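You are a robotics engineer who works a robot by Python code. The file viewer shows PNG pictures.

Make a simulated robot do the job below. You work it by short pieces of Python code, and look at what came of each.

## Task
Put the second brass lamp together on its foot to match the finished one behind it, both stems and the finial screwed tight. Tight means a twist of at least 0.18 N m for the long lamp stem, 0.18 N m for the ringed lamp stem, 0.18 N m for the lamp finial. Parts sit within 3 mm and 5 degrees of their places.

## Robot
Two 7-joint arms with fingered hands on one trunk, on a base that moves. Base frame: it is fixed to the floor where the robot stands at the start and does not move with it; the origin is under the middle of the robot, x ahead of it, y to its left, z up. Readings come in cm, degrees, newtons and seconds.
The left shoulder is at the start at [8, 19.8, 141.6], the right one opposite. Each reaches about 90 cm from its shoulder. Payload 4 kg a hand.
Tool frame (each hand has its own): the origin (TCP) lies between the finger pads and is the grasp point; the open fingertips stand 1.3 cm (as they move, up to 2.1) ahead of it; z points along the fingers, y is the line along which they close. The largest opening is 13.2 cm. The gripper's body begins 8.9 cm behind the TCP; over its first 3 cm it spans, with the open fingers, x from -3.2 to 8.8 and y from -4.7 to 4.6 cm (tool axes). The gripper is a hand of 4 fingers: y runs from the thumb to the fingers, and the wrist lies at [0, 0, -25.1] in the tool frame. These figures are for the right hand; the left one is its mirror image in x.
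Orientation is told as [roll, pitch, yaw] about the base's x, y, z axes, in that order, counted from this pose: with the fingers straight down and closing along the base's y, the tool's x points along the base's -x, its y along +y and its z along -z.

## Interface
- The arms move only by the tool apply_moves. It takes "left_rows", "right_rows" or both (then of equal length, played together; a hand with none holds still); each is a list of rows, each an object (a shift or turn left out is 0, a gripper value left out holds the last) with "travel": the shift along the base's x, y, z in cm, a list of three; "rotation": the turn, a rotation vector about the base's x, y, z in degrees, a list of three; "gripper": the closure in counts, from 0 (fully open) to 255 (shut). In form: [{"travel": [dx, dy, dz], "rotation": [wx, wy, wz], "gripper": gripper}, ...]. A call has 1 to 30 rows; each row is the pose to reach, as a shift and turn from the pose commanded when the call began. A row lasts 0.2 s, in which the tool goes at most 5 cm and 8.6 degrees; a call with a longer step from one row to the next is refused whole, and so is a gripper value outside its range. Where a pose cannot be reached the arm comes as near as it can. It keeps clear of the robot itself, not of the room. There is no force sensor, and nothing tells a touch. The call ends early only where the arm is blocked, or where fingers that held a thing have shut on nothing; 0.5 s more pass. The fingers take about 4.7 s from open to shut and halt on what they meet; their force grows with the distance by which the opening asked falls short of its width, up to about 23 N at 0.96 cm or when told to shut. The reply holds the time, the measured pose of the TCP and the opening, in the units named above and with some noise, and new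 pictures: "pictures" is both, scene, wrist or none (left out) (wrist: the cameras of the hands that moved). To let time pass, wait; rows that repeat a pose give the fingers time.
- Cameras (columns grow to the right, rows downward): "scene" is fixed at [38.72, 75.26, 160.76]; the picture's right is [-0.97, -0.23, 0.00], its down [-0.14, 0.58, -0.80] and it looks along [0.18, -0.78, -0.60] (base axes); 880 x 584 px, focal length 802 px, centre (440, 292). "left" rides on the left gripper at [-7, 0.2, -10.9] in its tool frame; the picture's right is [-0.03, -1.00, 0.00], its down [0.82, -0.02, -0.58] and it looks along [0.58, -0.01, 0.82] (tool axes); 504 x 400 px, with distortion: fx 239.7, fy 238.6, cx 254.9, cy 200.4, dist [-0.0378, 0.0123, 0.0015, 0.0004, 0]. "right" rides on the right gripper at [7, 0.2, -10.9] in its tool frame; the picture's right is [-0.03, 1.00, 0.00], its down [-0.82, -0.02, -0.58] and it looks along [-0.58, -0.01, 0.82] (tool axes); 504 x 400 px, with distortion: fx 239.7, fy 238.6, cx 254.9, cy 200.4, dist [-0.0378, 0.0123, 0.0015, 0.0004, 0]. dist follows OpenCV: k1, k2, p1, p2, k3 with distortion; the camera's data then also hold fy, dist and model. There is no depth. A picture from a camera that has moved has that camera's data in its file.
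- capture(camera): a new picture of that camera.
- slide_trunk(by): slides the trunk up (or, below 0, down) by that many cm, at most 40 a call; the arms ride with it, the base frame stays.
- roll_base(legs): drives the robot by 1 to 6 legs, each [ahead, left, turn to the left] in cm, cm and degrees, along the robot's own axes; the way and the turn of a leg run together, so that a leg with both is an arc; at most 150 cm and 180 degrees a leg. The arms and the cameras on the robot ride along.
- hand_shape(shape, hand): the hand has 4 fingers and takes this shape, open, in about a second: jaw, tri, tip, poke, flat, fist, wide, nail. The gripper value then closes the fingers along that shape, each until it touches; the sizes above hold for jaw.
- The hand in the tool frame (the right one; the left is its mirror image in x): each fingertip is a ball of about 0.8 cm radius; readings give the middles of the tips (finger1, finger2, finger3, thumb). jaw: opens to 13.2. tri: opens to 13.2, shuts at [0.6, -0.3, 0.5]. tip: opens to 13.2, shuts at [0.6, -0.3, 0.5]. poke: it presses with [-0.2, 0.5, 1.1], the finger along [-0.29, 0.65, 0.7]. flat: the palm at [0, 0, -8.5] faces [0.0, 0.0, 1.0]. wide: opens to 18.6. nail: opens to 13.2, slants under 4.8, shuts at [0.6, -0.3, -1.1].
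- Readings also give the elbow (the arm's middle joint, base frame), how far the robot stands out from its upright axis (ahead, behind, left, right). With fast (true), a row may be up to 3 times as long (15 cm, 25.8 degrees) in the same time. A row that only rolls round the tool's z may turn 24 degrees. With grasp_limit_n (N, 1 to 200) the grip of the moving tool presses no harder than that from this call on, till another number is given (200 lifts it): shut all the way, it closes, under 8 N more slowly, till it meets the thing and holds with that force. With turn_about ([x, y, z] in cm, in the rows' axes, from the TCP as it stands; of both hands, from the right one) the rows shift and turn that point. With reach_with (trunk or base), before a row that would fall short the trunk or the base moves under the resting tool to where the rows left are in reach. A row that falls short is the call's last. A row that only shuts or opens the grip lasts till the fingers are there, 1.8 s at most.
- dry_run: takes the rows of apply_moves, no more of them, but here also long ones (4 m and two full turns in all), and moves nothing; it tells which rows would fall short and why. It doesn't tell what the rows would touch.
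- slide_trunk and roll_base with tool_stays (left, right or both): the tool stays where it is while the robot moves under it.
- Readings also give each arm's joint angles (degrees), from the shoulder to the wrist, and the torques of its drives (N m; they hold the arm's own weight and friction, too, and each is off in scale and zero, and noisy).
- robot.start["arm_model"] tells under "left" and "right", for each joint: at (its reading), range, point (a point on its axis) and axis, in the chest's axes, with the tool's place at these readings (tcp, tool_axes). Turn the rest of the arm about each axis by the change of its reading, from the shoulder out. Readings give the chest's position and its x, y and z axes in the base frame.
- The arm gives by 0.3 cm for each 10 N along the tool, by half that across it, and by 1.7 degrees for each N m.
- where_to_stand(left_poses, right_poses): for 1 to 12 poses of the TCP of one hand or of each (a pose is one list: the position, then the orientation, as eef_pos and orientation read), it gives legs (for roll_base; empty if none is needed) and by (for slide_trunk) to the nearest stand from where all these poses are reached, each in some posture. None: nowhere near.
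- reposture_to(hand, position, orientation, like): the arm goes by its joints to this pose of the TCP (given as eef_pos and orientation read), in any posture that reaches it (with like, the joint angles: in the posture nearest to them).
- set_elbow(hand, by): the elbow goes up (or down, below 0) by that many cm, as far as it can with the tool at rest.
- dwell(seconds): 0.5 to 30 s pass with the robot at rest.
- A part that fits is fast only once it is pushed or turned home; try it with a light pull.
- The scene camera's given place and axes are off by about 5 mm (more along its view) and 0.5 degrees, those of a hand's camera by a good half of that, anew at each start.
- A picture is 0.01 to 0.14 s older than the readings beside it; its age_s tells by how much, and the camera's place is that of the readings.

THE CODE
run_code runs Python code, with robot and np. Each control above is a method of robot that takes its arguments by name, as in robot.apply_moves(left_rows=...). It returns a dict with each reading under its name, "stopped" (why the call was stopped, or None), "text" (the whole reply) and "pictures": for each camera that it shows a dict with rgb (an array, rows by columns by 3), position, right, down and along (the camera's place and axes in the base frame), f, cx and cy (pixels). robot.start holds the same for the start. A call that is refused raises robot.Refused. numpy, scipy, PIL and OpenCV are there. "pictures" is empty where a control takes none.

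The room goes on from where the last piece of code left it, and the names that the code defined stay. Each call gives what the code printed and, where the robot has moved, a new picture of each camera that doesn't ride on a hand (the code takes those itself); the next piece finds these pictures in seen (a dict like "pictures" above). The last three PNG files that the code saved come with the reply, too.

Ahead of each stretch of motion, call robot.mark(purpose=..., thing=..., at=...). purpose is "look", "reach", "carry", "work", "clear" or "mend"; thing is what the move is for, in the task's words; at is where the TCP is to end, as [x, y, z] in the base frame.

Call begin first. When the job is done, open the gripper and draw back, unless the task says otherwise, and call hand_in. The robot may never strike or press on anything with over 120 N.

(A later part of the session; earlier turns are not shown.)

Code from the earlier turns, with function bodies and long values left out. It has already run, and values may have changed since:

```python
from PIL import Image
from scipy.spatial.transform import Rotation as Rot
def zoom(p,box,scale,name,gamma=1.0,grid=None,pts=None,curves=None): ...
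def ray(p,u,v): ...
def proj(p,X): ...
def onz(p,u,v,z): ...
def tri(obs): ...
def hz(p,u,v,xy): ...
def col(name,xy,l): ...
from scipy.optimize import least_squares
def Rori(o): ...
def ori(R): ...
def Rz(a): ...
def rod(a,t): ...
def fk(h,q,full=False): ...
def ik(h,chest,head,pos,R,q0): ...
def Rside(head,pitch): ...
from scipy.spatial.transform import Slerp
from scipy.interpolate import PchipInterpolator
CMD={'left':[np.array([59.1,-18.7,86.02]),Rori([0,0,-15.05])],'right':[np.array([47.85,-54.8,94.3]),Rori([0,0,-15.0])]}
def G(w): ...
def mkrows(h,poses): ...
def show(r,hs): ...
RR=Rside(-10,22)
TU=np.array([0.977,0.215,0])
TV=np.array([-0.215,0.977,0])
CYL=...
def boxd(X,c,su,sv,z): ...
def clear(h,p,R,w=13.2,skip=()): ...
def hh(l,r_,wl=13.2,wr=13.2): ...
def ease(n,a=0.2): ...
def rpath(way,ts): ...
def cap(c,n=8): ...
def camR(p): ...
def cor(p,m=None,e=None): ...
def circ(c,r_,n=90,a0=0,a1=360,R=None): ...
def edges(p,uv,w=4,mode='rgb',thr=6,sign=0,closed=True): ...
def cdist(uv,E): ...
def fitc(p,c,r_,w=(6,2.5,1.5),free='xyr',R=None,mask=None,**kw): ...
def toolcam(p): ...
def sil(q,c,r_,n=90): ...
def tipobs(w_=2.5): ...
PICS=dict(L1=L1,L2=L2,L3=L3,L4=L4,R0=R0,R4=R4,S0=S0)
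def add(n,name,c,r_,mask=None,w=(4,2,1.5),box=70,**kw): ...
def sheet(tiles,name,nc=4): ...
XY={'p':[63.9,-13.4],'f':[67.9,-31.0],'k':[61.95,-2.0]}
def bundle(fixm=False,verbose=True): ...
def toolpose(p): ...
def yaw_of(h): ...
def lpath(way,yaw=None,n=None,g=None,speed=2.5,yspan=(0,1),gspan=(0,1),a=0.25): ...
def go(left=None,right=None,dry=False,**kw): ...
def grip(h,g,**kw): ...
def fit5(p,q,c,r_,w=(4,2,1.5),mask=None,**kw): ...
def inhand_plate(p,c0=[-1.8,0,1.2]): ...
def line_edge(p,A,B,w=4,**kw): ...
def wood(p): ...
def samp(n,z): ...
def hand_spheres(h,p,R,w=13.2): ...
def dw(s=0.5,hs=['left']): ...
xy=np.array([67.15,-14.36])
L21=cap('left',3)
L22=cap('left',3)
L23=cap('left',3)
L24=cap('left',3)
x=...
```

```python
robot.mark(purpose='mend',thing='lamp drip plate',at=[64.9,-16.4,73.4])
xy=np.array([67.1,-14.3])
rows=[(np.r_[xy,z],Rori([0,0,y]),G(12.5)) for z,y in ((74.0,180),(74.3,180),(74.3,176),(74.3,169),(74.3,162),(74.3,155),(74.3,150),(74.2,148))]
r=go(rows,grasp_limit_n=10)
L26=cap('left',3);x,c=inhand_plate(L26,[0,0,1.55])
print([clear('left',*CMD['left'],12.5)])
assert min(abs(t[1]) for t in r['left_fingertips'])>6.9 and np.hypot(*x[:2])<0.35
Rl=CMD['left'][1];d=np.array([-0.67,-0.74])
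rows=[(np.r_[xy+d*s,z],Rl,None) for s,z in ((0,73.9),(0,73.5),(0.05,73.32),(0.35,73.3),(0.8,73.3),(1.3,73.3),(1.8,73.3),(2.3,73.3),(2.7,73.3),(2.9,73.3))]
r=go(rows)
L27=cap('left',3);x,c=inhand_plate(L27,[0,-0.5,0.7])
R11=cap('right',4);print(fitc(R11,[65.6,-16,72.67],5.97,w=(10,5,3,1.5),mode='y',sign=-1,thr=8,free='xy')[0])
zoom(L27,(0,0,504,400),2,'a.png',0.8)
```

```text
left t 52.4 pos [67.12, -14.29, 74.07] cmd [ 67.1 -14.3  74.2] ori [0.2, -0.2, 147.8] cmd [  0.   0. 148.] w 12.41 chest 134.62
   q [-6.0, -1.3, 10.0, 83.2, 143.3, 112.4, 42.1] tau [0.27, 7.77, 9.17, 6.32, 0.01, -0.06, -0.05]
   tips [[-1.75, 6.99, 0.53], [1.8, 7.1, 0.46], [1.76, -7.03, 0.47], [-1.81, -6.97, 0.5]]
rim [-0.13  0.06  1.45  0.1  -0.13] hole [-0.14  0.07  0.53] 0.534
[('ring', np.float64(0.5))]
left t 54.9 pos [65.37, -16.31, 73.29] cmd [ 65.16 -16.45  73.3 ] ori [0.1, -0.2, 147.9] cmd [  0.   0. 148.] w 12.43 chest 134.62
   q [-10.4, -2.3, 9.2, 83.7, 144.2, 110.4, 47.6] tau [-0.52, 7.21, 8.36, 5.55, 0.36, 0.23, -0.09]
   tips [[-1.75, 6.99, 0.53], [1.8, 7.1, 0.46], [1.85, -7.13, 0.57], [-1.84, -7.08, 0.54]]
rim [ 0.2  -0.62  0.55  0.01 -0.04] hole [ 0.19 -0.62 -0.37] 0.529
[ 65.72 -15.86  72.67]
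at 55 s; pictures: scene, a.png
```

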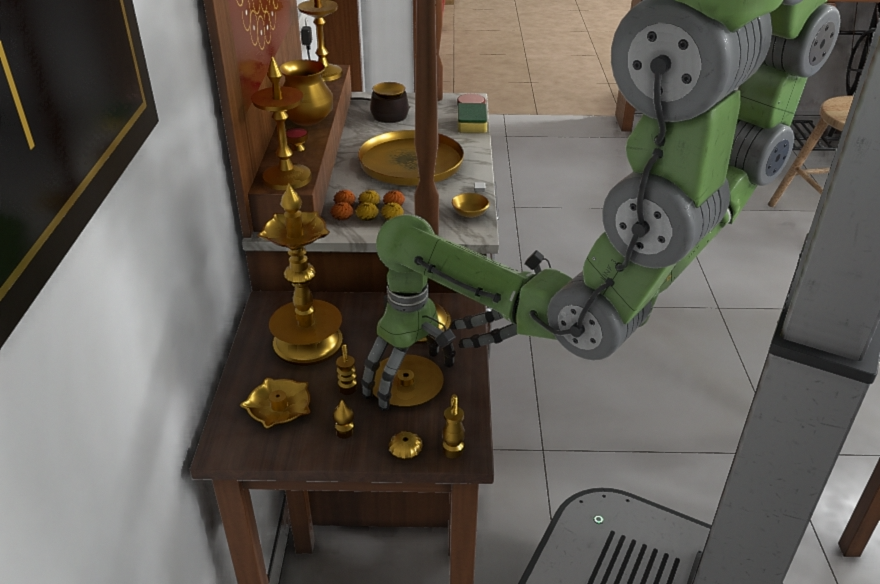

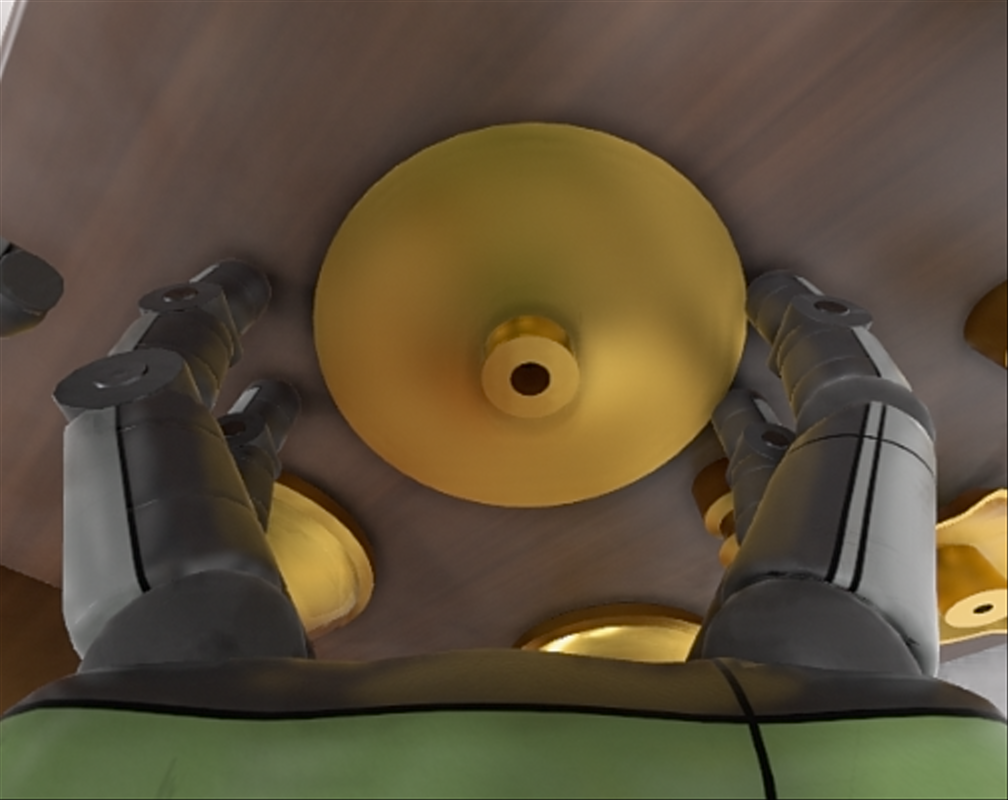

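```python
XY['P']=np.array([65.78,-15.8]);CYL['ring']=(74.4,-12.3,1.55,72,81.1)
for k in('foot','dome','stud'): CYL[k]=(67.84,-30.92)+CYL[k][2:]
def rway(way,n,R=None,g=None):
    P=np.array([CMD['right'][0]]+[np.array(w,float) for w in way]);d=np.r_[0,np.cumsum(np.linalg.norm(np.diff(P,axis=0),axis=1)+1e-6)]
    f=PchipInterpolator(d/d[-1],P);sl=Slerp([0,1],Rot.from_matrix([CMD['right'][1],CMD['right'][1] if R is None else R]))
    return [(f(s),sl(min(s,1)).as_matrix(),g) for s in ease(n,0.25)]
RRp=Rside(-5,25)
ball=np.r_[XY['P']+5.25*np.array([-0.906,-0.423]),73.9]
tr=ball-RRp@[-1.8,-7.4,0.5]
LP=lpath([np.r_[XY['P']+[0,-0.1],73.5]],yaw=205,n=12,yspan=(0,0.75))
RP=rway([[57.2,-26.5,77.8],tr],12,RRp)
for l_,r_ in zip(LP,RP): print(clear('left',*l_[:2],12.5),clear('right',*r_[:2]),hh(l_,r_,12.5))
print(clear('right',tr-[0,0,1],RRp),tr)
go(LP,RP,dry=True)
```

```text
('table', np.float64(-0.0)) ('table', np.float64(4.5)) 0.8
('table', np.float64(-0.0)) ('table', np.float64(4.3)) 0.7
('table', np.float64(-0.0)) ('table', np.float64(3.9)) 1.0
('table', np.float64(0.0)) ('table', np.float64(3.5)) 1.7
('table', np.float64(0.0)) ('table', np.float64(3.2)) 2.5
('table', np.float64(0.1)) ('table', np.float64(2.8)) 2.4
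('table', np.float64(0.1)) ('table', np.float64(2.4)) 2.2
('table', np.float64(0.1)) ('table', np.float64(2.1)) 2.3
('table', np.float64(0.1)) ('table', np.float64(1.7)) 2.4
('table', np.float64(0.1)) ('table', np.float64(1.4)) 2.6
('table', np.float64(0.1)) ('table', np.float64(1.2)) 2.7
('table', np.float64(0.2)) ('table', np.float64(1.1)) 2.6
('table', np.float64(0.1)) [ 60.68 -25.42  75.74]
every row is in reach
left fingertips at the last pose, as now bent (base frame): [[67.2, -22.9, 73.0], [70.5, -21.5, 73.0], [64.5, -8.6, 73.0], [61.2, -10.3, 73.0]]
right fingertips at the last pose, as now bent (base frame): [[61.1, -32.8, 77.2], [59.6, -32.7, 73.9], [61.0, -18.0, 73.9], [62.5, -18.1, 77.2]]
at 55 s; pictures: scene
```

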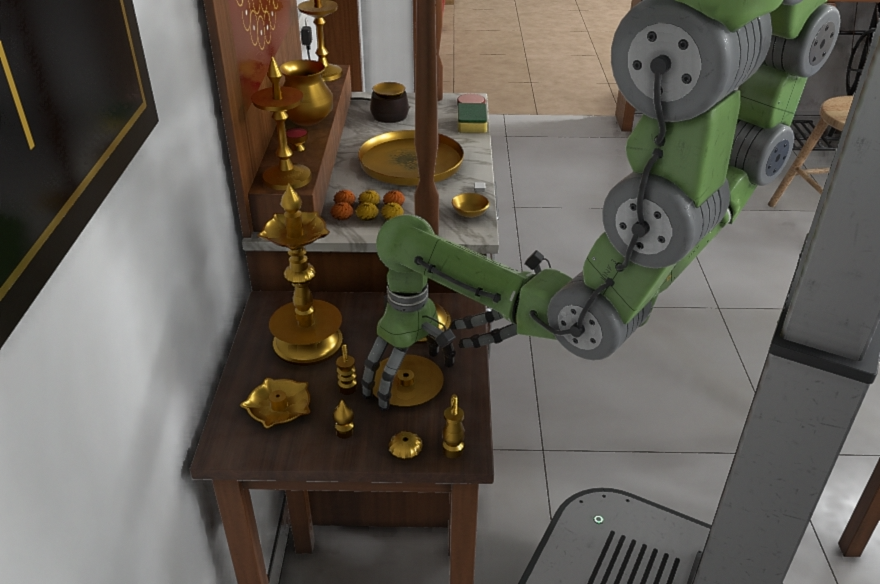

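```python
robot.mark(purpose='mend',thing='lamp drip plate',at=[65.8,-15.9,73.5])
p0=CMD['left'][0];p1=np.r_[XY['P']+[-0.05,-0.1],73.55]
LP=[(p0+(p1-p0)*min(1,(i+1)/3),R,g) for i,(p,R,g) in enumerate(LP)]
r=go(LP,RP)
L28=cap('left',3);x,c=inhand_plate(L28,[0,0,0.85])
r=go(None,rway([tr-[0,0,0.85]],4))
L29=cap('left',3);x,c=inhand_plate(L29,x[:3])
zoom(L29,(0,0,504,400),2,'a.png',0.8)
```

```text
left t 58.1 pos [65.89, -15.89, 73.51] cmd [ 65.73 -15.9   73.55] ori [-0.1, 0.2, -155.3] cmd [   0.    0. -155.] w 12.4 chest 134.62
   q [-9.3, -1.1, 7.5, 84.9, 143.7, 111.2, 102.9] tau [-0.16, 7.71, 8.97, 6.19, 0.0, 0.01, -0.08]
   tips [[-1.75, 6.99, 0.53], [1.8, 7.1, 0.46], [1.81, -7.01, 0.5], [-1.79, -6.96, 0.44]]
right t 58.1 pos [60.67, -25.48, 75.59] cmd [ 60.68 -25.42  75.74] ori [0.5, 65.2, 175.3] cmd [  0.  65. 175.] w 13.17 chest 134.62
   q [-62.0, -29.0, 32.2, 59.5, 84.8, 54.4, 0.4] tau [1.23, 2.3, 6.73, 6.82, -0.79, -0.05, -0.24]
   tips [[1.85, 7.38, 0.6], [-1.84, 7.42, 0.44], [-1.76, -7.35, 0.45], [1.77, -7.43, 0.49]]
rim [-0.07  0.12  0.81 -0.09 -0.21] hole [-0.08  0.13 -0.11] 0.532
right t 59.2 pos [60.66, -25.28, 75.05] cmd [ 60.68 -25.42  74.89] ori [-0.7, 65.3, 174.3] cmd [  0.  65. 175.] w 13.17 chest 134.63
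   q [-62.1, -27.6, 30.8, 58.3, 83.6, 54.1, 2.6] tau [1.32, 1.01, 4.45, 5.18, -0.31, -0.33, -0.51]
   tips [[1.85, 7.38, 0.6], [-1.84, 7.42, 0.44], [-1.76, -7.35, 0.45], [1.77, -7.43, 0.49]]
rim [-0.04  0.13  0.81 -0.04 -0.01] hole [-0.06  0.13 -0.11] 0.53
at 59 s; pictures: scene, a.png
```

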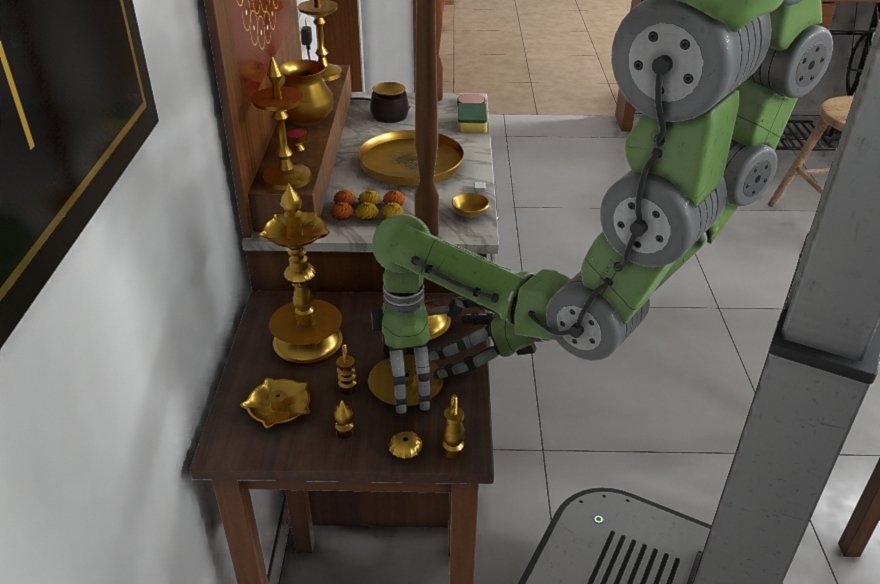

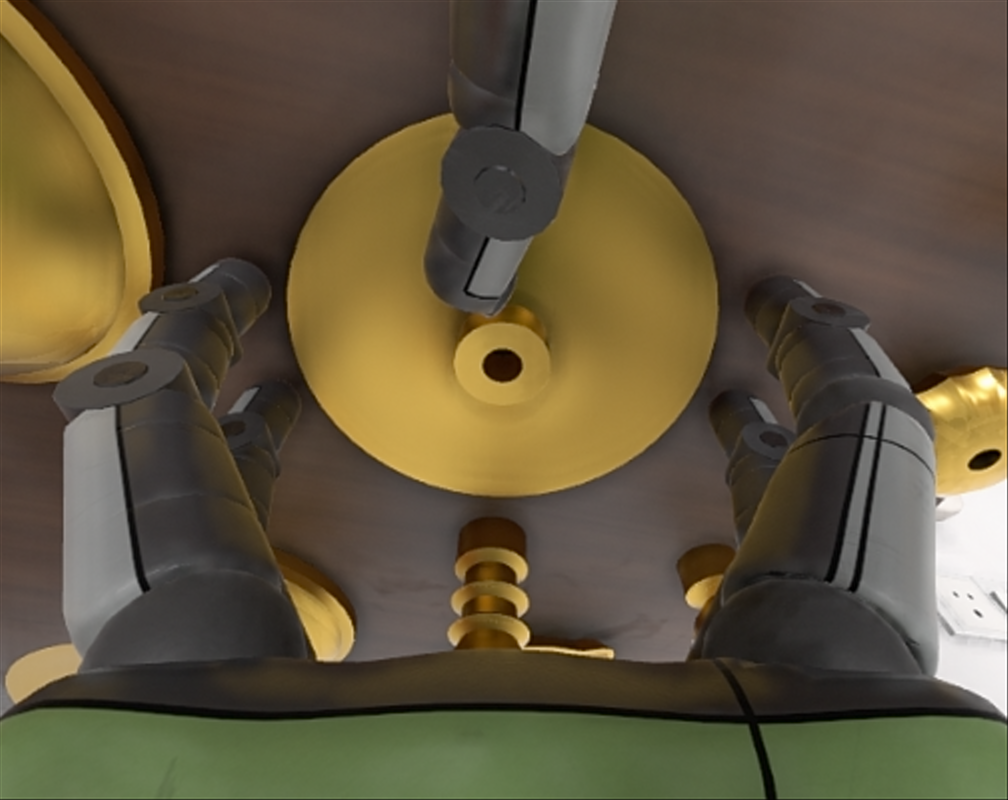

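```python
robot.mark(purpose='mend',thing='lamp drip plate',at=(CMD['right'][0]-2*TU).tolist())
pl=CMD['left'][0].copy();Rl=CMD['left'][1];pr=CMD['right'][0].copy()
LP=[(pl+[0,0,z],Rl,None) for z in (0.4,1.0,1.4,1.5,1.5,1.5,1.5)]
RP=[(pr-s*TU,RRp,None) for s in (0,0.1,0.4,0.9,1.4,1.8,2.0)]
r=go(LP,RP)
L30=cap('left',3);x,c=inhand_plate(L30,[-1,0,2.3]);x,c=inhand_plate(L30,x[:3])
zoom(L30,(0,0,504,400),2,'a.png',0.8)
```

```text
left t 61.0 pos [65.71, -15.83, 74.91] cmd [ 65.73 -15.9   75.05] ori [-0.1, 0.2, -155.3] cmd [   0.    0. -155.] w 12.4 chest 134.61
   q [-9.5, -2.0, 9.0, 86.7, 141.8, 114.8, 101.2] tau [-0.07, 8.16, 8.74, 6.18, -0.03, -0.04, -0.12]
   tips [[-1.75, 6.99, 0.53], [1.8, 7.1, 0.46], [1.81, -7.01, 0.5], [-1.79, -6.96, 0.44]]
right t 61.0 pos [58.79, -25.67, 74.84] cmd [ 58.73 -25.85  74.89] ori [0.2, 65.2, 175.1] cmd [  0.  65. 175.] w 13.15 chest 134.61
   q [-65.2, -29.9, 31.0, 59.6, 83.3, 57.4, 2.8] tau [1.69, 1.45, 6.49, 6.77, -0.73, -0.08, -0.24]
   tips [[1.85, 7.38, 0.6], [-1.84, 7.42, 0.44], [-1.82, -7.27, 0.52], [1.77, -7.43, 0.49]]
rim [-0.36  0.11  2.19 -0.15 -0.13] hole [-0.37  0.12  1.27] 0.53
rim [-0.36  0.11  2.19 -0.15 -0.12] hole [-0.37  0.12  1.27] 0.53
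at 61 s; pictures: scene, a.png
```

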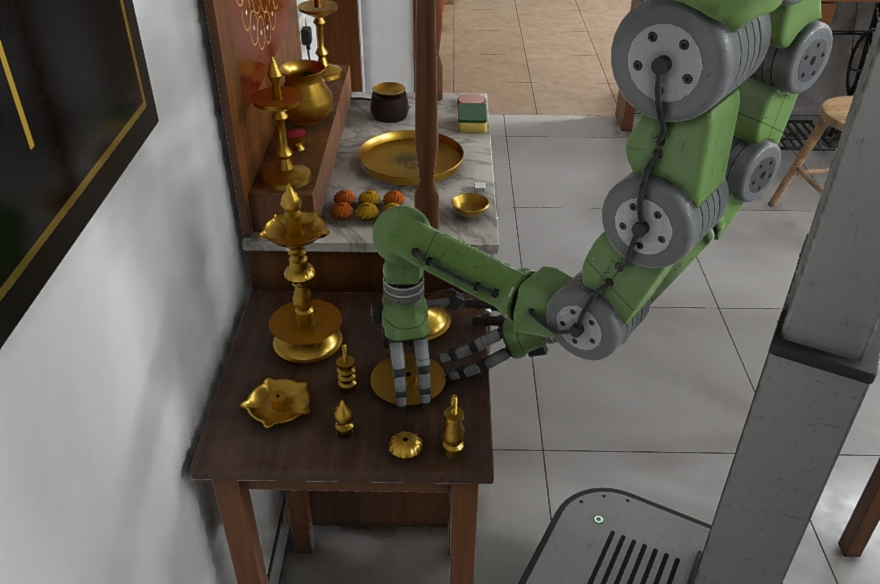

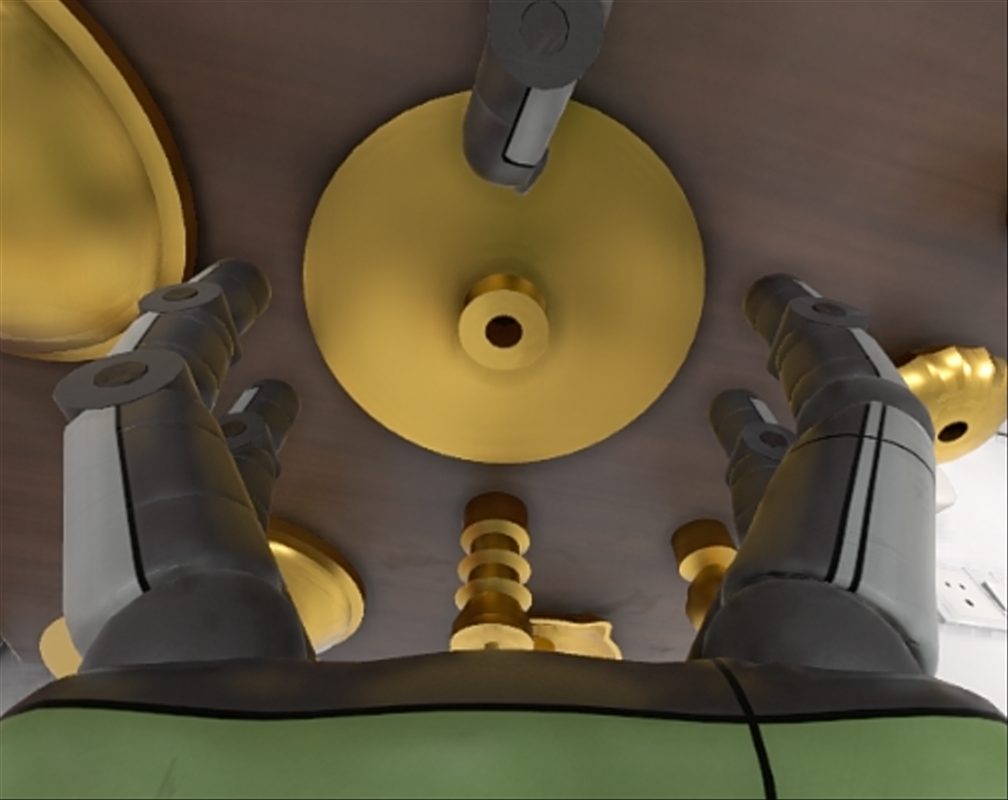

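```python
for n,(ya,yb) in dict(L1=(-6,-38),L2=(-6,-32),L4=(-3,-16)).items():
    a=np.array([48.7+(-0.2-ya)*0.2194,ya,71.98]);b=np.array([48.7+(-0.2-yb)*0.2194,yb,71.98])
    E=line_edge(PICS[n],a,b,w=6,mode='l',thr=12);X=np.array([onz(cor(PICS[n]),u,v,71.98) for u,v in E])
    o=least_squares(lambda k:X[:,0]-k[0]-k[1]*(X[:,1]+16),[52,-0.22],loss='cauchy',f_scale=0.03);print(n,np.round(o.x,3).tolist(),len(E))
XY['P']=np.array([65.42,-16.05])
pr_park=np.array([53,-37,83.5])
RP=rway([[56,-28,77.5],pr_park],10,RR)
LP=lpath([np.r_[XY['P'],74.9]],yaw=258,n=10,yspan=(0.2,1))
for l_,r_ in zip(LP,RP): print(clear('left',*l_[:2],12.5),clear('right',*r_[:2]),hh(l_,r_,12.5))
go(LP,RP,dry=True)
Rh=Rot.from_rotvec(TV*-16,degrees=True).as_matrix()@Rori([0,0,192.4])
print(Rh[:,2],hh(([53.2,-16,72.7],Rh),(pr_park,RR),12.5),hh(([53.2,-16,73.3],Rori([0,0,192])),(pr_park,RR),12.5))
```

```text
L1 [52.259, -0.229] 78
L2 [52.262, -0.224] 78
L4 [51.936, -0.191] 51
('table', np.float64(1.7)) ('table', np.float64(0.6)) 5.3
('table', np.float64(1.7)) ('table', np.float64(1.5)) 5.0
('table', np.float64(1.7)) ('table', np.float64(2.6)) 4.6
('table', np.float64(1.6)) ('table', np.float64(3.7)) 4.2
('table', np.float64(1.6)) ('counter', np.float64(4.6)) 4.1
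('table', np.float64(1.6)) ('counter', np.float64(3.3)) 4.3
('table', np.float64(1.6)) ('counter', np.float64(2.3)) 5.1
('table', np.float64(1.6)) ('counter', np.float64(2.2)) 6.3
('ring', np.float64(1.5)) ('counter', np.float64(2.8)) 7.4
('ring', np.float64(1.2)) ('counter', np.float64(3.2)) 8.0
every row is in reach
left fingertips at the last pose, as now bent (base frame): [[71.9, -19.2, 74.4], [72.8, -15.7, 74.4], [59.0, -12.8, 74.4], [58.3, -16.3, 74.4]]
right fingertips at the last pose, as now bent (base frame): [[52.7, -44.4, 85.0], [51.4, -44.2, 81.7], [54.0, -29.7, 81.7], [55.3, -29.9, 85.0]]
[ 0.27  0.06 -0.96] 6.6 6.1
at 61 s; pictures: scene
```

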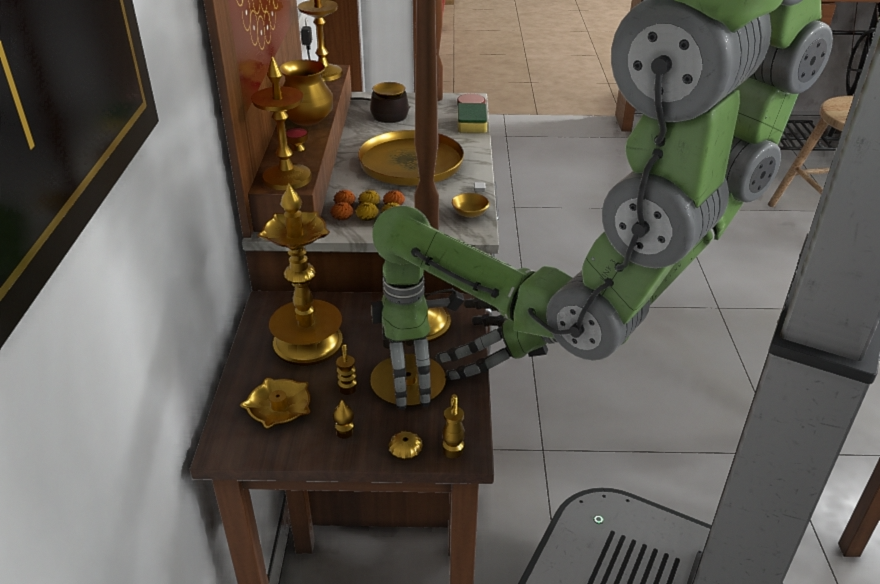

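```python
EN=np.array([1,0.226]);EN/=np.linalg.norm(EN)
inside=lambda p:(np.array(p)[:2]-[52.26,-16])@EN
pr_park=np.array([52.5,-38,83.5])
RP=rway([[55.5,-28,77.5],pr_park],12,RR)
LP=lpath([np.r_[XY['P']+[-0.1,0],74.9],np.r_[XY['P']+[-0.1,0],73.38]],yaw=141,n=12,yspan=(0,0.85))
LP=[(np.r_[p[:2],z],R,g) for (p,R,g),z in zip(LP,[75]*7+[74.8,74.4,73.9,73.5,73.38])]
P=XY['P'].copy();PU=[];s=0
for ds in [0,0.25,0.45,0.55,0.6,0.6,0.6,0.6,0.8,1,1,1,1,1,0.8,0.5,0.2]:
    s+=ds;th=np.interp(s,[0,3.6],[226,185]);P=P+ds*np.array([np.cos(np.radians(th)),np.sin(np.radians(th))])
    yw=np.interp(s,[0,3.6],[139,95]);PU.append((np.r_[P+0.6*np.array([np.cos(np.radians(yw+90)),np.sin(np.radians(yw+90))]),73.38],Rori([0,0,yw]),None))
print(P,inside(P))
LP+=PU;RP+=[RP[-1]]*len(PU)
cl=[(clear('left',l_[0]+[0,0,0.7],l_[1],12.5),clear('right',*r_[:2])[1],hh(l_,r_,12.5)) for l_,r_ in zip(LP,RP)]
print([(a[0],float(a[1]),float(b),float(c)) for a,b,c in cl])
go(LP,RP,dry=True)
print([round(np.degrees(Rot.from_matrix(a[1]@b[1].T).magnitude()),1).item() for a,b in zip(LP[1:],LP)])
```

```text
[ 54.84 -18.03] 2.0710963979994643
[('foot', 2.3, 0.5, 5.3), ('table', 2.4, 1.2, 5.0), ('table', 2.4, 2.1, 5.0), ('table', 2.4, 3.0, 4.5), ('foot', 2.3, 3.9, 4.1), ('table', 2.4, 4.5, 4.2), ('table', 2.4, 3.5, 4.9), ('ring', 1.8, 2.6, 6.2), ('ring', 1.0, 2.3, 7.6), ('ring', 0.6, 2.8, 9.3), ('ring', 0.6, 3.4, 10.5), ('ring', 0.6, 3.7, 11.1), ('ring', 0.7, 3.7, 10.5), ('ring', 0.7, 3.7, 10.2), ('table', 0.7, 3.7, 9.6), ('table', 0.7, 3.7, 9.2), ('table', 0.7, 3.7, 8.9), ('table', 0.7, 3.7, 8.9), ('table', 0.7, 3.7, 8.9), ('table', 0.7, 3.7, 8.3), ('table', 0.7, 3.7, 7.8), ('table', 0.7, 3.7, 7.3), ('table', 0.7, 3.7, 6.8), ('table', 0.7, 3.7, 6.4), ('table', 0.7, 3.7, 6.0), ('table', 0.7, 3.7, 5.7), ('table',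 0.7, 3.7, 5.5), ('table', 0.7, 3.7, 5.4), ('table', 0.7, 3.7, 5.3)]
every row is in reach
left fingertips at the last pose, as now bent (base frame): [[47.2, -16.8, 72.9], [47.4, -20.4, 72.9], [61.4, -19.2, 72.9], [61.1, -15.6, 72.9]]
right fingertips at the last pose, as now bent (base frame): [[52.2, -45.4, 85.0], [50.9, -45.2, 81.7], [53.5, -30.7, 81.7], [54.8, -30.9, 85.0]]
[4.9, 7.5, 7.6, 7.6, 7.6, 7.6, 7.6, 7.6, 3.5, 0.0, 0.0, 2.0, 3.1, 5.5, 6.7, 7.3, 7.3, 7.3, 6.7, 0.0, 0.0, 0.0, 0.0, 0.0, 0.0, 0.0, 0.0, 0.0]
at 61 s; pictures: scene
```

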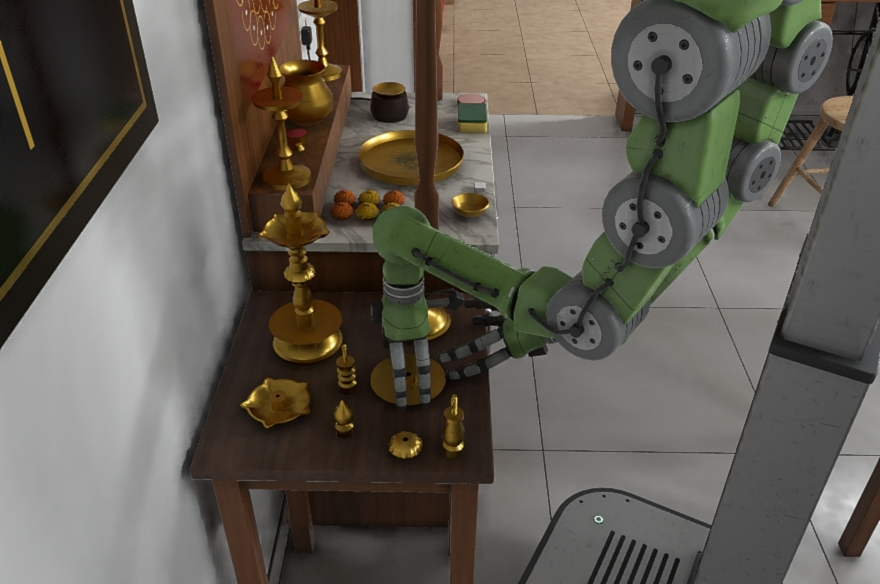

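```python
robot.mark(purpose='mend',thing='lamp drip plate',at=LP[-1][0].tolist())
r=go(LP,RP)
L31=cap('left',4);x,c=inhand_plate(L31,[0,-0.6,0.7])
def edge_vs_plate(p,xy,ya=-8,yb=-32):
    x,E=fit5(p,cor(p),np.r_[xy,72.67],5.97,w=(8,3,1.5),mode='l',sign=-1,thr=6)
    a=np.array([52.26-0.226*(ya+16),ya,71.98]);b=np.array([52.26-0.226*(yb+16),yb,71.98])
    E=line_edge(p,a,b,w=5,mode='l',thr=8);X=np.array([onz(cor(p),u,v,x[2]-0.69) for u,v in E])
    print('plate',x,'inside',inside(x),'edge offs',np.round(np.percentile([inside(q) for q in X],[20,50,80]),2));return x,E
x,E=edge_vs_plate(L31,P)
zoom(L31,(0,0,504,400),2,'a.png',0.8,curves=[E])
```

```text
left t 67.9 pos [54.32, -18.01, 73.32] cmd [ 54.25 -18.09  73.38] ori [-0.1, 0.2, 94.8] cmd [ 0.  0. 95.] w 12.39 chest 134.44
   q [-23.6, -21.4, 17.6, 94.4, 144.5, 110.1, 7.9] tau [-0.32, 3.14, 7.49, 5.83, 0.17, 0.23, -0.07]
   tips [[-1.75, 6.99, 0.53], [1.8, 7.1, 0.46], [1.81, -7.01, 0.5], [-1.79, -6.96, 0.44]]
right t 67.9 pos [52.42, -37.93, 83.6] cmd [ 52.5 -38.   83.5] ori [0.0, 68.3, 169.8] cmd [  0.  68. 170.] w 13.16 chest 134.44
   q [-55.4, -56.3, 30.7, 91.9, 83.6, 54.2, -1.7] tau [1.2, -3.88, 3.58, 6.91, -0.74, -0.14, -0.24]
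   tips [[1.85, 7.38, 0.6], [-1.84, 7.42, 0.44], [-1.81, -7.33, 0.45], [1.77, -7.43, 0.49]]
rim [-0.43 -0.51  0.62 -0.07 -0.37] hole [-0.44 -0.5  -0.3 ] 0.534
plate [ 54.79 -17.64  72.66   0.29   0.03] inside 2.1009561810026467 edge offs [-0.08 -0.07 -0.06]
at 68 s; pictures: scene, a.png
```

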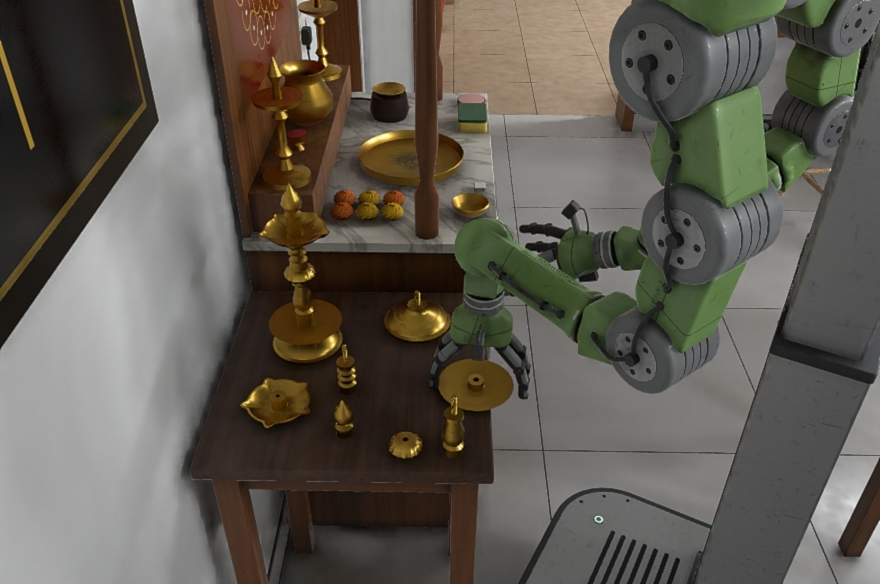

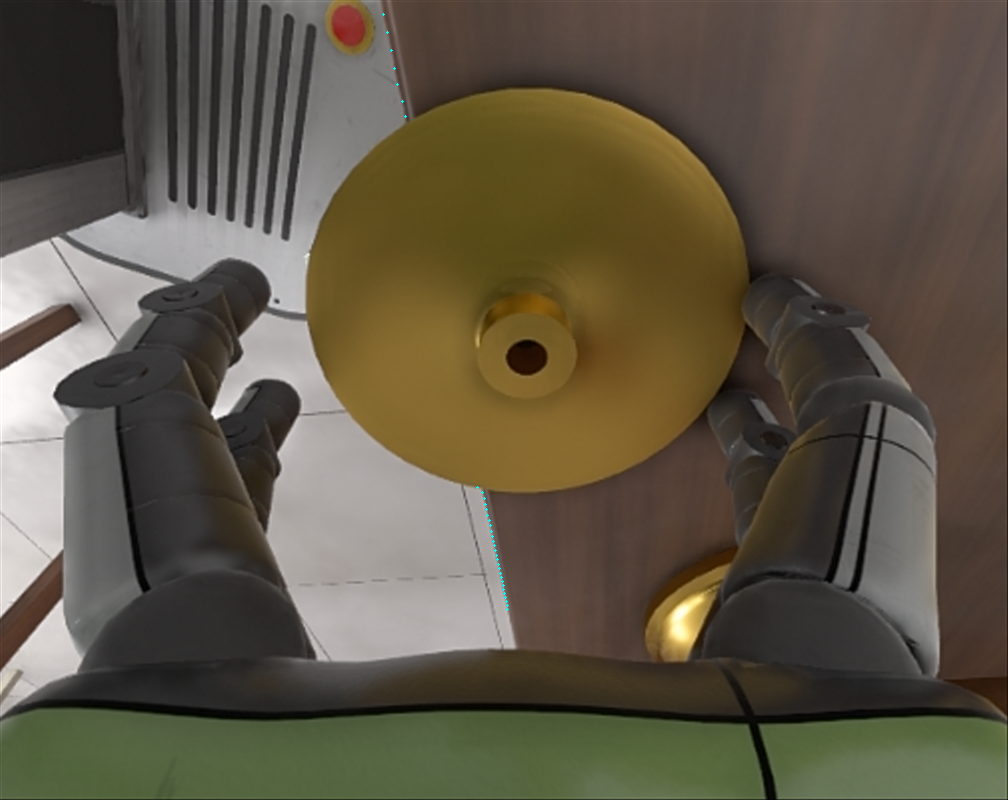

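```python
p0=CMD['left'][0].copy();Rl=CMD['left'][1];d=np.array([-0.996,-0.05,0])
Pc=np.array([54.82,-17.62])+0.98*d[:2]
robot.mark(purpose='mend',thing='lamp drip plate',at=[*Pc,73.6])
rows=[(p0+s*d,Rl,None) for s in(0.25,0.65,0.98,0.98)]
pc=np.r_[Pc-[0.05,0.03],73.7]
rows+=[(rows[-1][0]*0.4+pc*0.6,Rori([0,0,97]),None)]
rows+=[(pc,Rori([0,0,y]),None) for y in (103,118,138,158,176,188,192.7)]
r=go(rows)
L32=cap('left',4);x,c=inhand_plate(L32,[0,0,1.0])
xw,E=edge_vs_plate(L32,Pc,-3,-34)
zoom(L32,(0,0,504,400),2,'a.png',0.8,curves=[E])
```

```text
left t 70.9 pos [53.73, -17.75, 73.65] cmd [ 53.79 -17.7   73.7 ] ori [-0.2, 0.0, -167.5] cmd [   0.     0.  -167.3] w 12.4 chest 134.44
   q [-23.8, -19.9, 13.0, 98.7, 143.0, 112.5, 104.7] tau [-0.25, 3.22, 7.25, 6.44, -0.07, -0.12, -0.05]
   tips [[-1.75, 6.99, 0.53], [1.8, 7.1, 0.46], [1.81, -7.01, 0.5], [-1.79, -6.96, 0.44]]
rim [ 0.26  0.15  1.05 -0.44 -0.11] hole [0.24 0.15 0.13] 0.531
plate [ 54.07 -17.72  72.58  -0.17   0.11] inside 1.3898583505364979 edge offs [-0.19 -0.08  0.08]
at 71 s; pictures: scene, a.png
```

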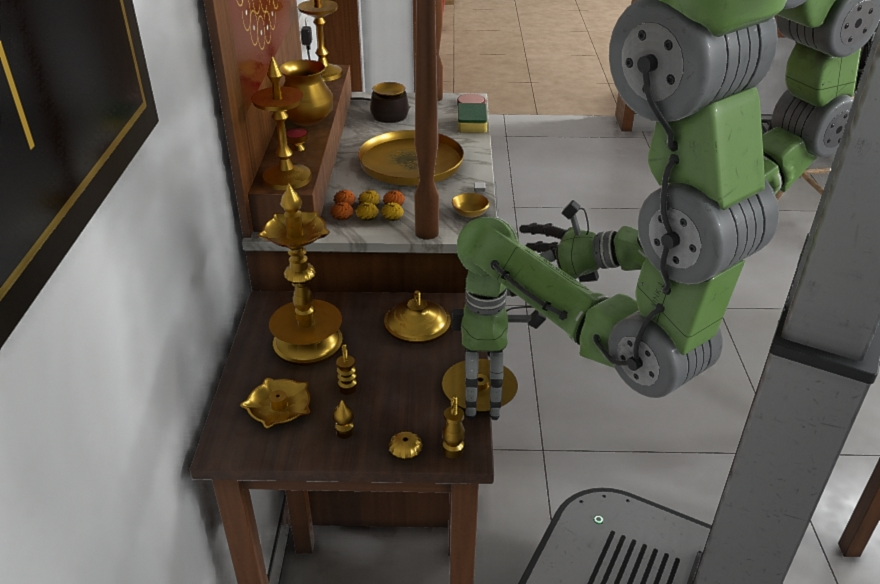

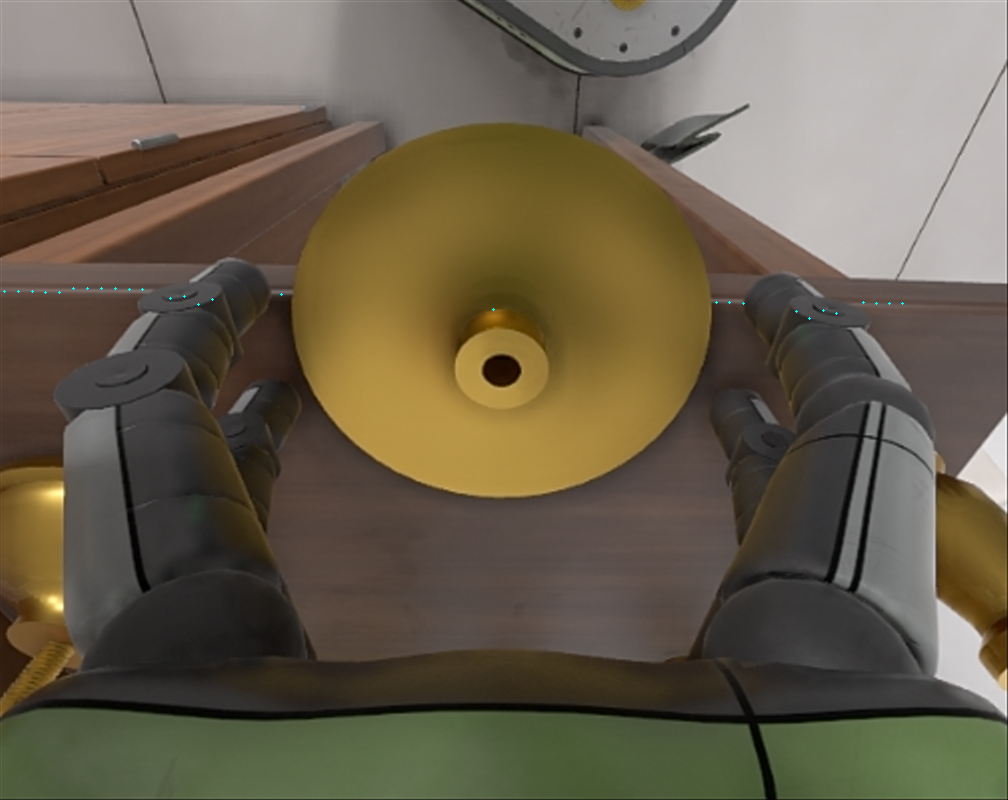

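```python
EN3=np.r_[EN,0];ET3=np.array([-EN[1],EN[0],0])
Pc=np.array([54.08,-17.78])
def hookpose(phi,zi,off=1.2):
    R=Rot.from_rotvec(-phi*ET3,degrees=True).as_matrix()@Rori([0,0,192.7]);return np.r_[Pc+off*EN,zi]-R@[1.8,0,0.5],R
rows=[(*hookpose(a,z,o),None) for a,z,o in ((2,73.2,1.35),(6,73.15,1.2),(11,73.0,1.2),(15,72.8,1.2),(17,72.62,1.2))]
go(rows,dry=True)
robot.mark(purpose='mend',thing='lamp drip plate',at=rows[-1][0].tolist())
r=go(rows)
def plate_tool(p,x0,w=(10,5,2.5,1.5)):
    t=toolcam(p);q=cor(t);x=np.array(x0,float);Rr=lambda x:Rot.from_rotvec([x[3],x[4],0],degrees=True).as_matrix()
    for i,ww in enumerate(w):
        E=edges(p,proj(q,circ(x[:3],5.97,160,R=Rr(x))),ww,mode='y' if i<len(w)-1 else 'rgb',sign=-1 if i<len(w)-1 else 0,thr=6)
        o=least_squares(lambda x:cdist(proj(q,circ(x[:3],5.97,360,R=Rr(x))),E),x,loss='cauchy',f_scale=max(0.3,ww/5));x=o.x
    a,R=toolpose(p);nw=-(R@Rr(x)[:,2])
    print('plate in tool',x,'inl',(np.abs(o.fun)<0.7).sum(),'world',a+R@x[:3],'tilt',np.degrees(nw[:2]));return x
def guess(p,P):
    a,R=toolpose(p);n=R.T@[0,0,-1.];return np.r_[R.T@(np.array(P)-a),-np.degrees(np.arcsin(n[1])),np.degrees(np.arcsin(n[0]))]
L33=cap('left',3);x=plate_tool(L33,guess(L33,np.r_[Pc,72.67]))
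r=grip('left',255,grasp_limit_n=7)
L34=cap('left',3);x=plate_tool(L34,x,w=(16,10,5,2.5,1.5))
zoom(L33,(0,0,504,400),2,'a.png',0.8);zoom(L34,(0,0,504,400),2,'b.png',0.8)
zoom(cap('scene',4),(420,320,540,440),7,'c.png',0.7)
```

```text
every row is in reach
left fingertips at the last pose, as now bent (base frame): [[53.5, -25.0, 71.6], [56.9, -24.4, 72.6], [53.8, -10.6, 72.6], [50.4, -11.4, 71.6]]
left t 72.4 pos [53.28, -17.86, 72.74] cmd [ 53.43 -17.93  72.57] ori [0.0, 17.0, -167.3] cmd [  -0.01   17.   -167.3 ] w 12.4 chest 134.4
   q [-39.4, -24.1, 9.1, 102.1, 134.8, 97.0, 129.4] tau [0.53, 1.79, 6.27, 6.31, -0.56, -0.53, -0.1]
   tips [[-1.79, 7.11, 0.5], [1.8, 7.1, 0.46], [1.81, -7.01, 0.5], [-1.78, -7.07, 0.52]]
plate in tool [  0.69   0.     0.25  -0.11 -17.06] inl 155 world [ 53.96 -17.6   72.61] tilt [0.15 0.  ]
left t 74.3 pos [53.43, -17.92, 73.01] cmd [ 53.43 -17.93  72.57] ori [0.0, 17.1, -167.4] cmd [  -0.01   17.   -167.3 ] w 10.63 chest 134.34
   q [-39.5, -24.2, 9.1, 102.4, 134.8, 96.8, 129.4] tau [0.27, 1.11, 5.47, 4.83, -0.83, -0.18, -0.04]
   tips [[-1.82, 5.59, 0.46], [1.83, 6.31, 0.52], [1.78, -6.41, 0.47], [-1.86, -5.91, 0.57]]
plate in tool [  0.7   -0.07   0.36  -0.2  -17.4 ] inl 139 world [ 54.09 -17.54  72.61] tilt [0.15 0.29]
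at 74 s; pictures: scene, a.png, b.png, c.png
```

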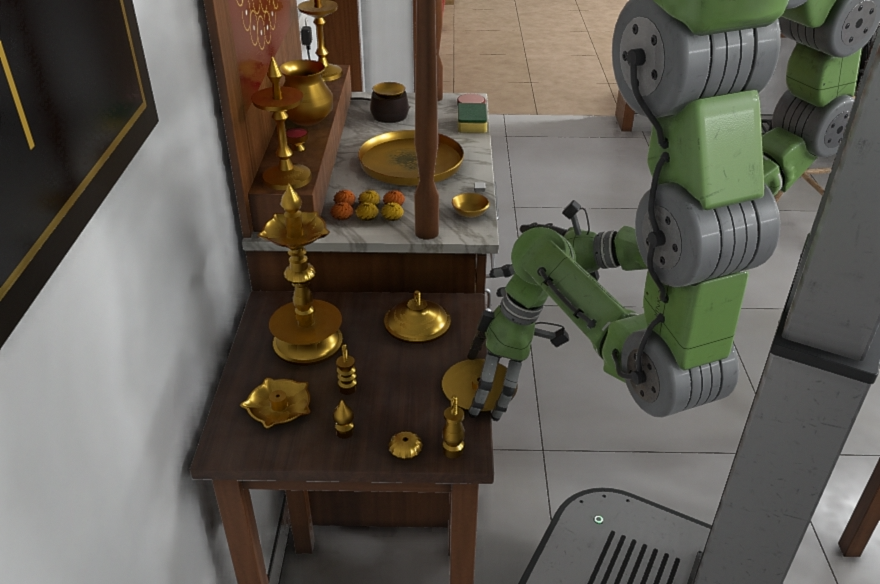

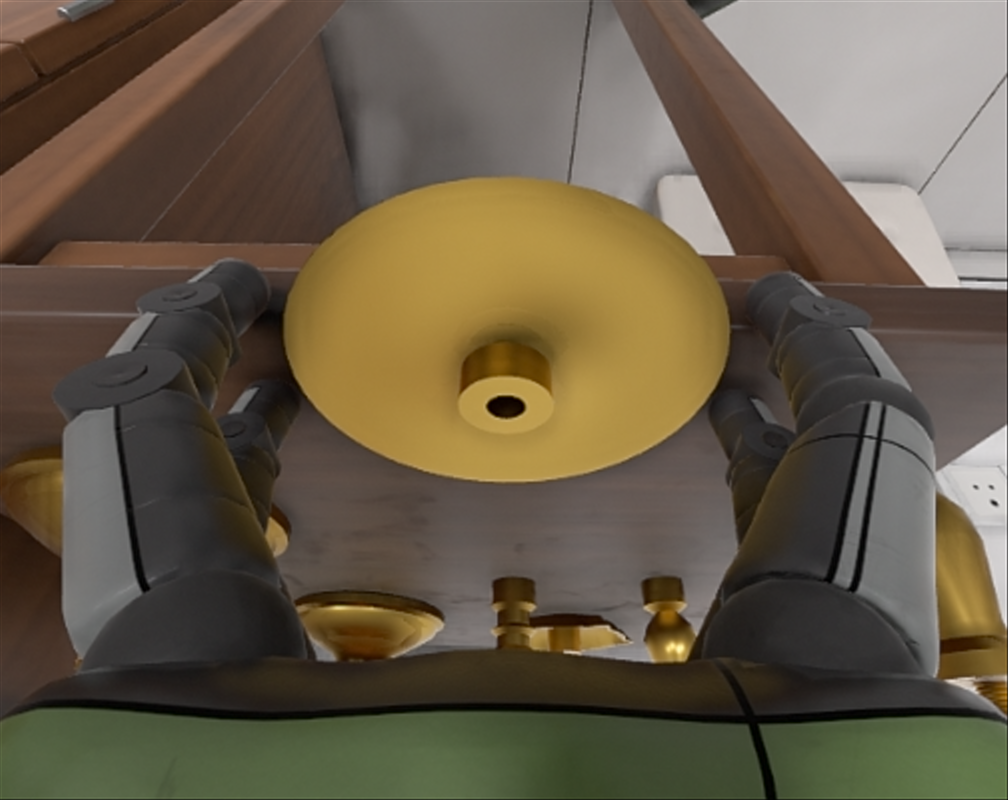

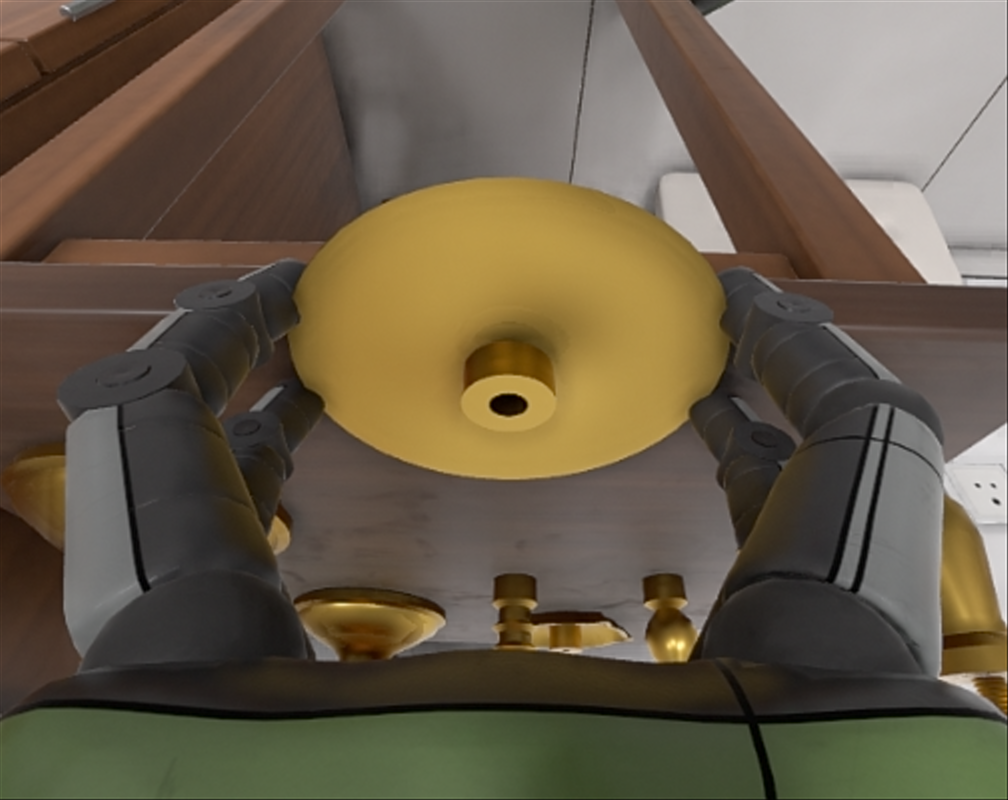

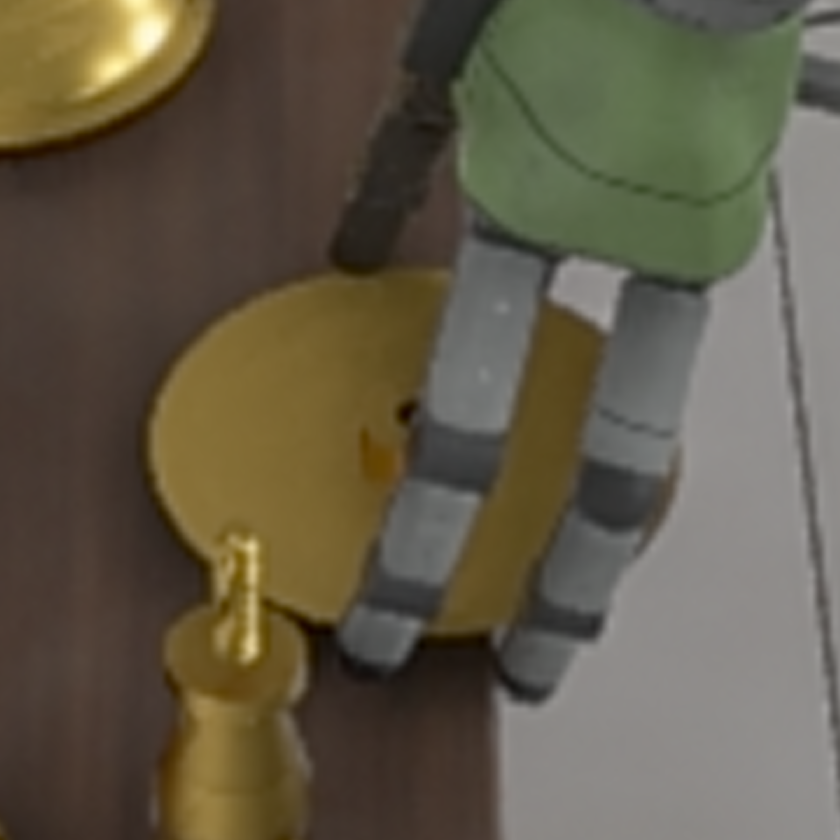

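```python
rows=[(*hookpose(a,72.62,1.2),255) for a in (16,13,9,5,2,0)]
r=go(rows,grasp_limit_n=11)
L35=cap('left',3);x=plate_tool(L35,[0.6,0,0.1,0,-7],w=(20,14,10,5,2.5,1.5))
zoom(L35,(0,0,504,400),2,'b.png',0.8,curves=[proj(cor(toolcam(L35)),circ(x[:3],5.97,60,R=Rot.from_rotvec([x[3],x[4],0],degrees=True).as_matrix()))])
zoom(cap('scene',4),(420,320,540,440),7,'c.png',0.7)
```

```text
left t 76.0 pos [53.52, -17.95, 73.51] cmd [ 53.49 -17.91  73.12] ori [-0.3, 0.2, -167.4] cmd [   0.     0.  -167.3] w 7.89 chest 134.33
   q [-24.9, -19.8, 12.7, 98.3, 143.2, 111.6, 106.3] tau [-0.22, 2.6, 5.94, 4.48, -0.11, -0.3, -0.07]
   tips [[-1.79, 3.6, 0.49], [1.81, 4.85, 0.56], [1.77, -5.49, 0.66], [-1.95, -4.65, 0.64]]
plate in tool [  1.76  -0.32  -0.61 -18.51   5.64] inl 129 world [ 55.18 -17.22  73.95] tilt [-9.56 15.97]
at 76 s; pictures: scene, b.png, c.png
```

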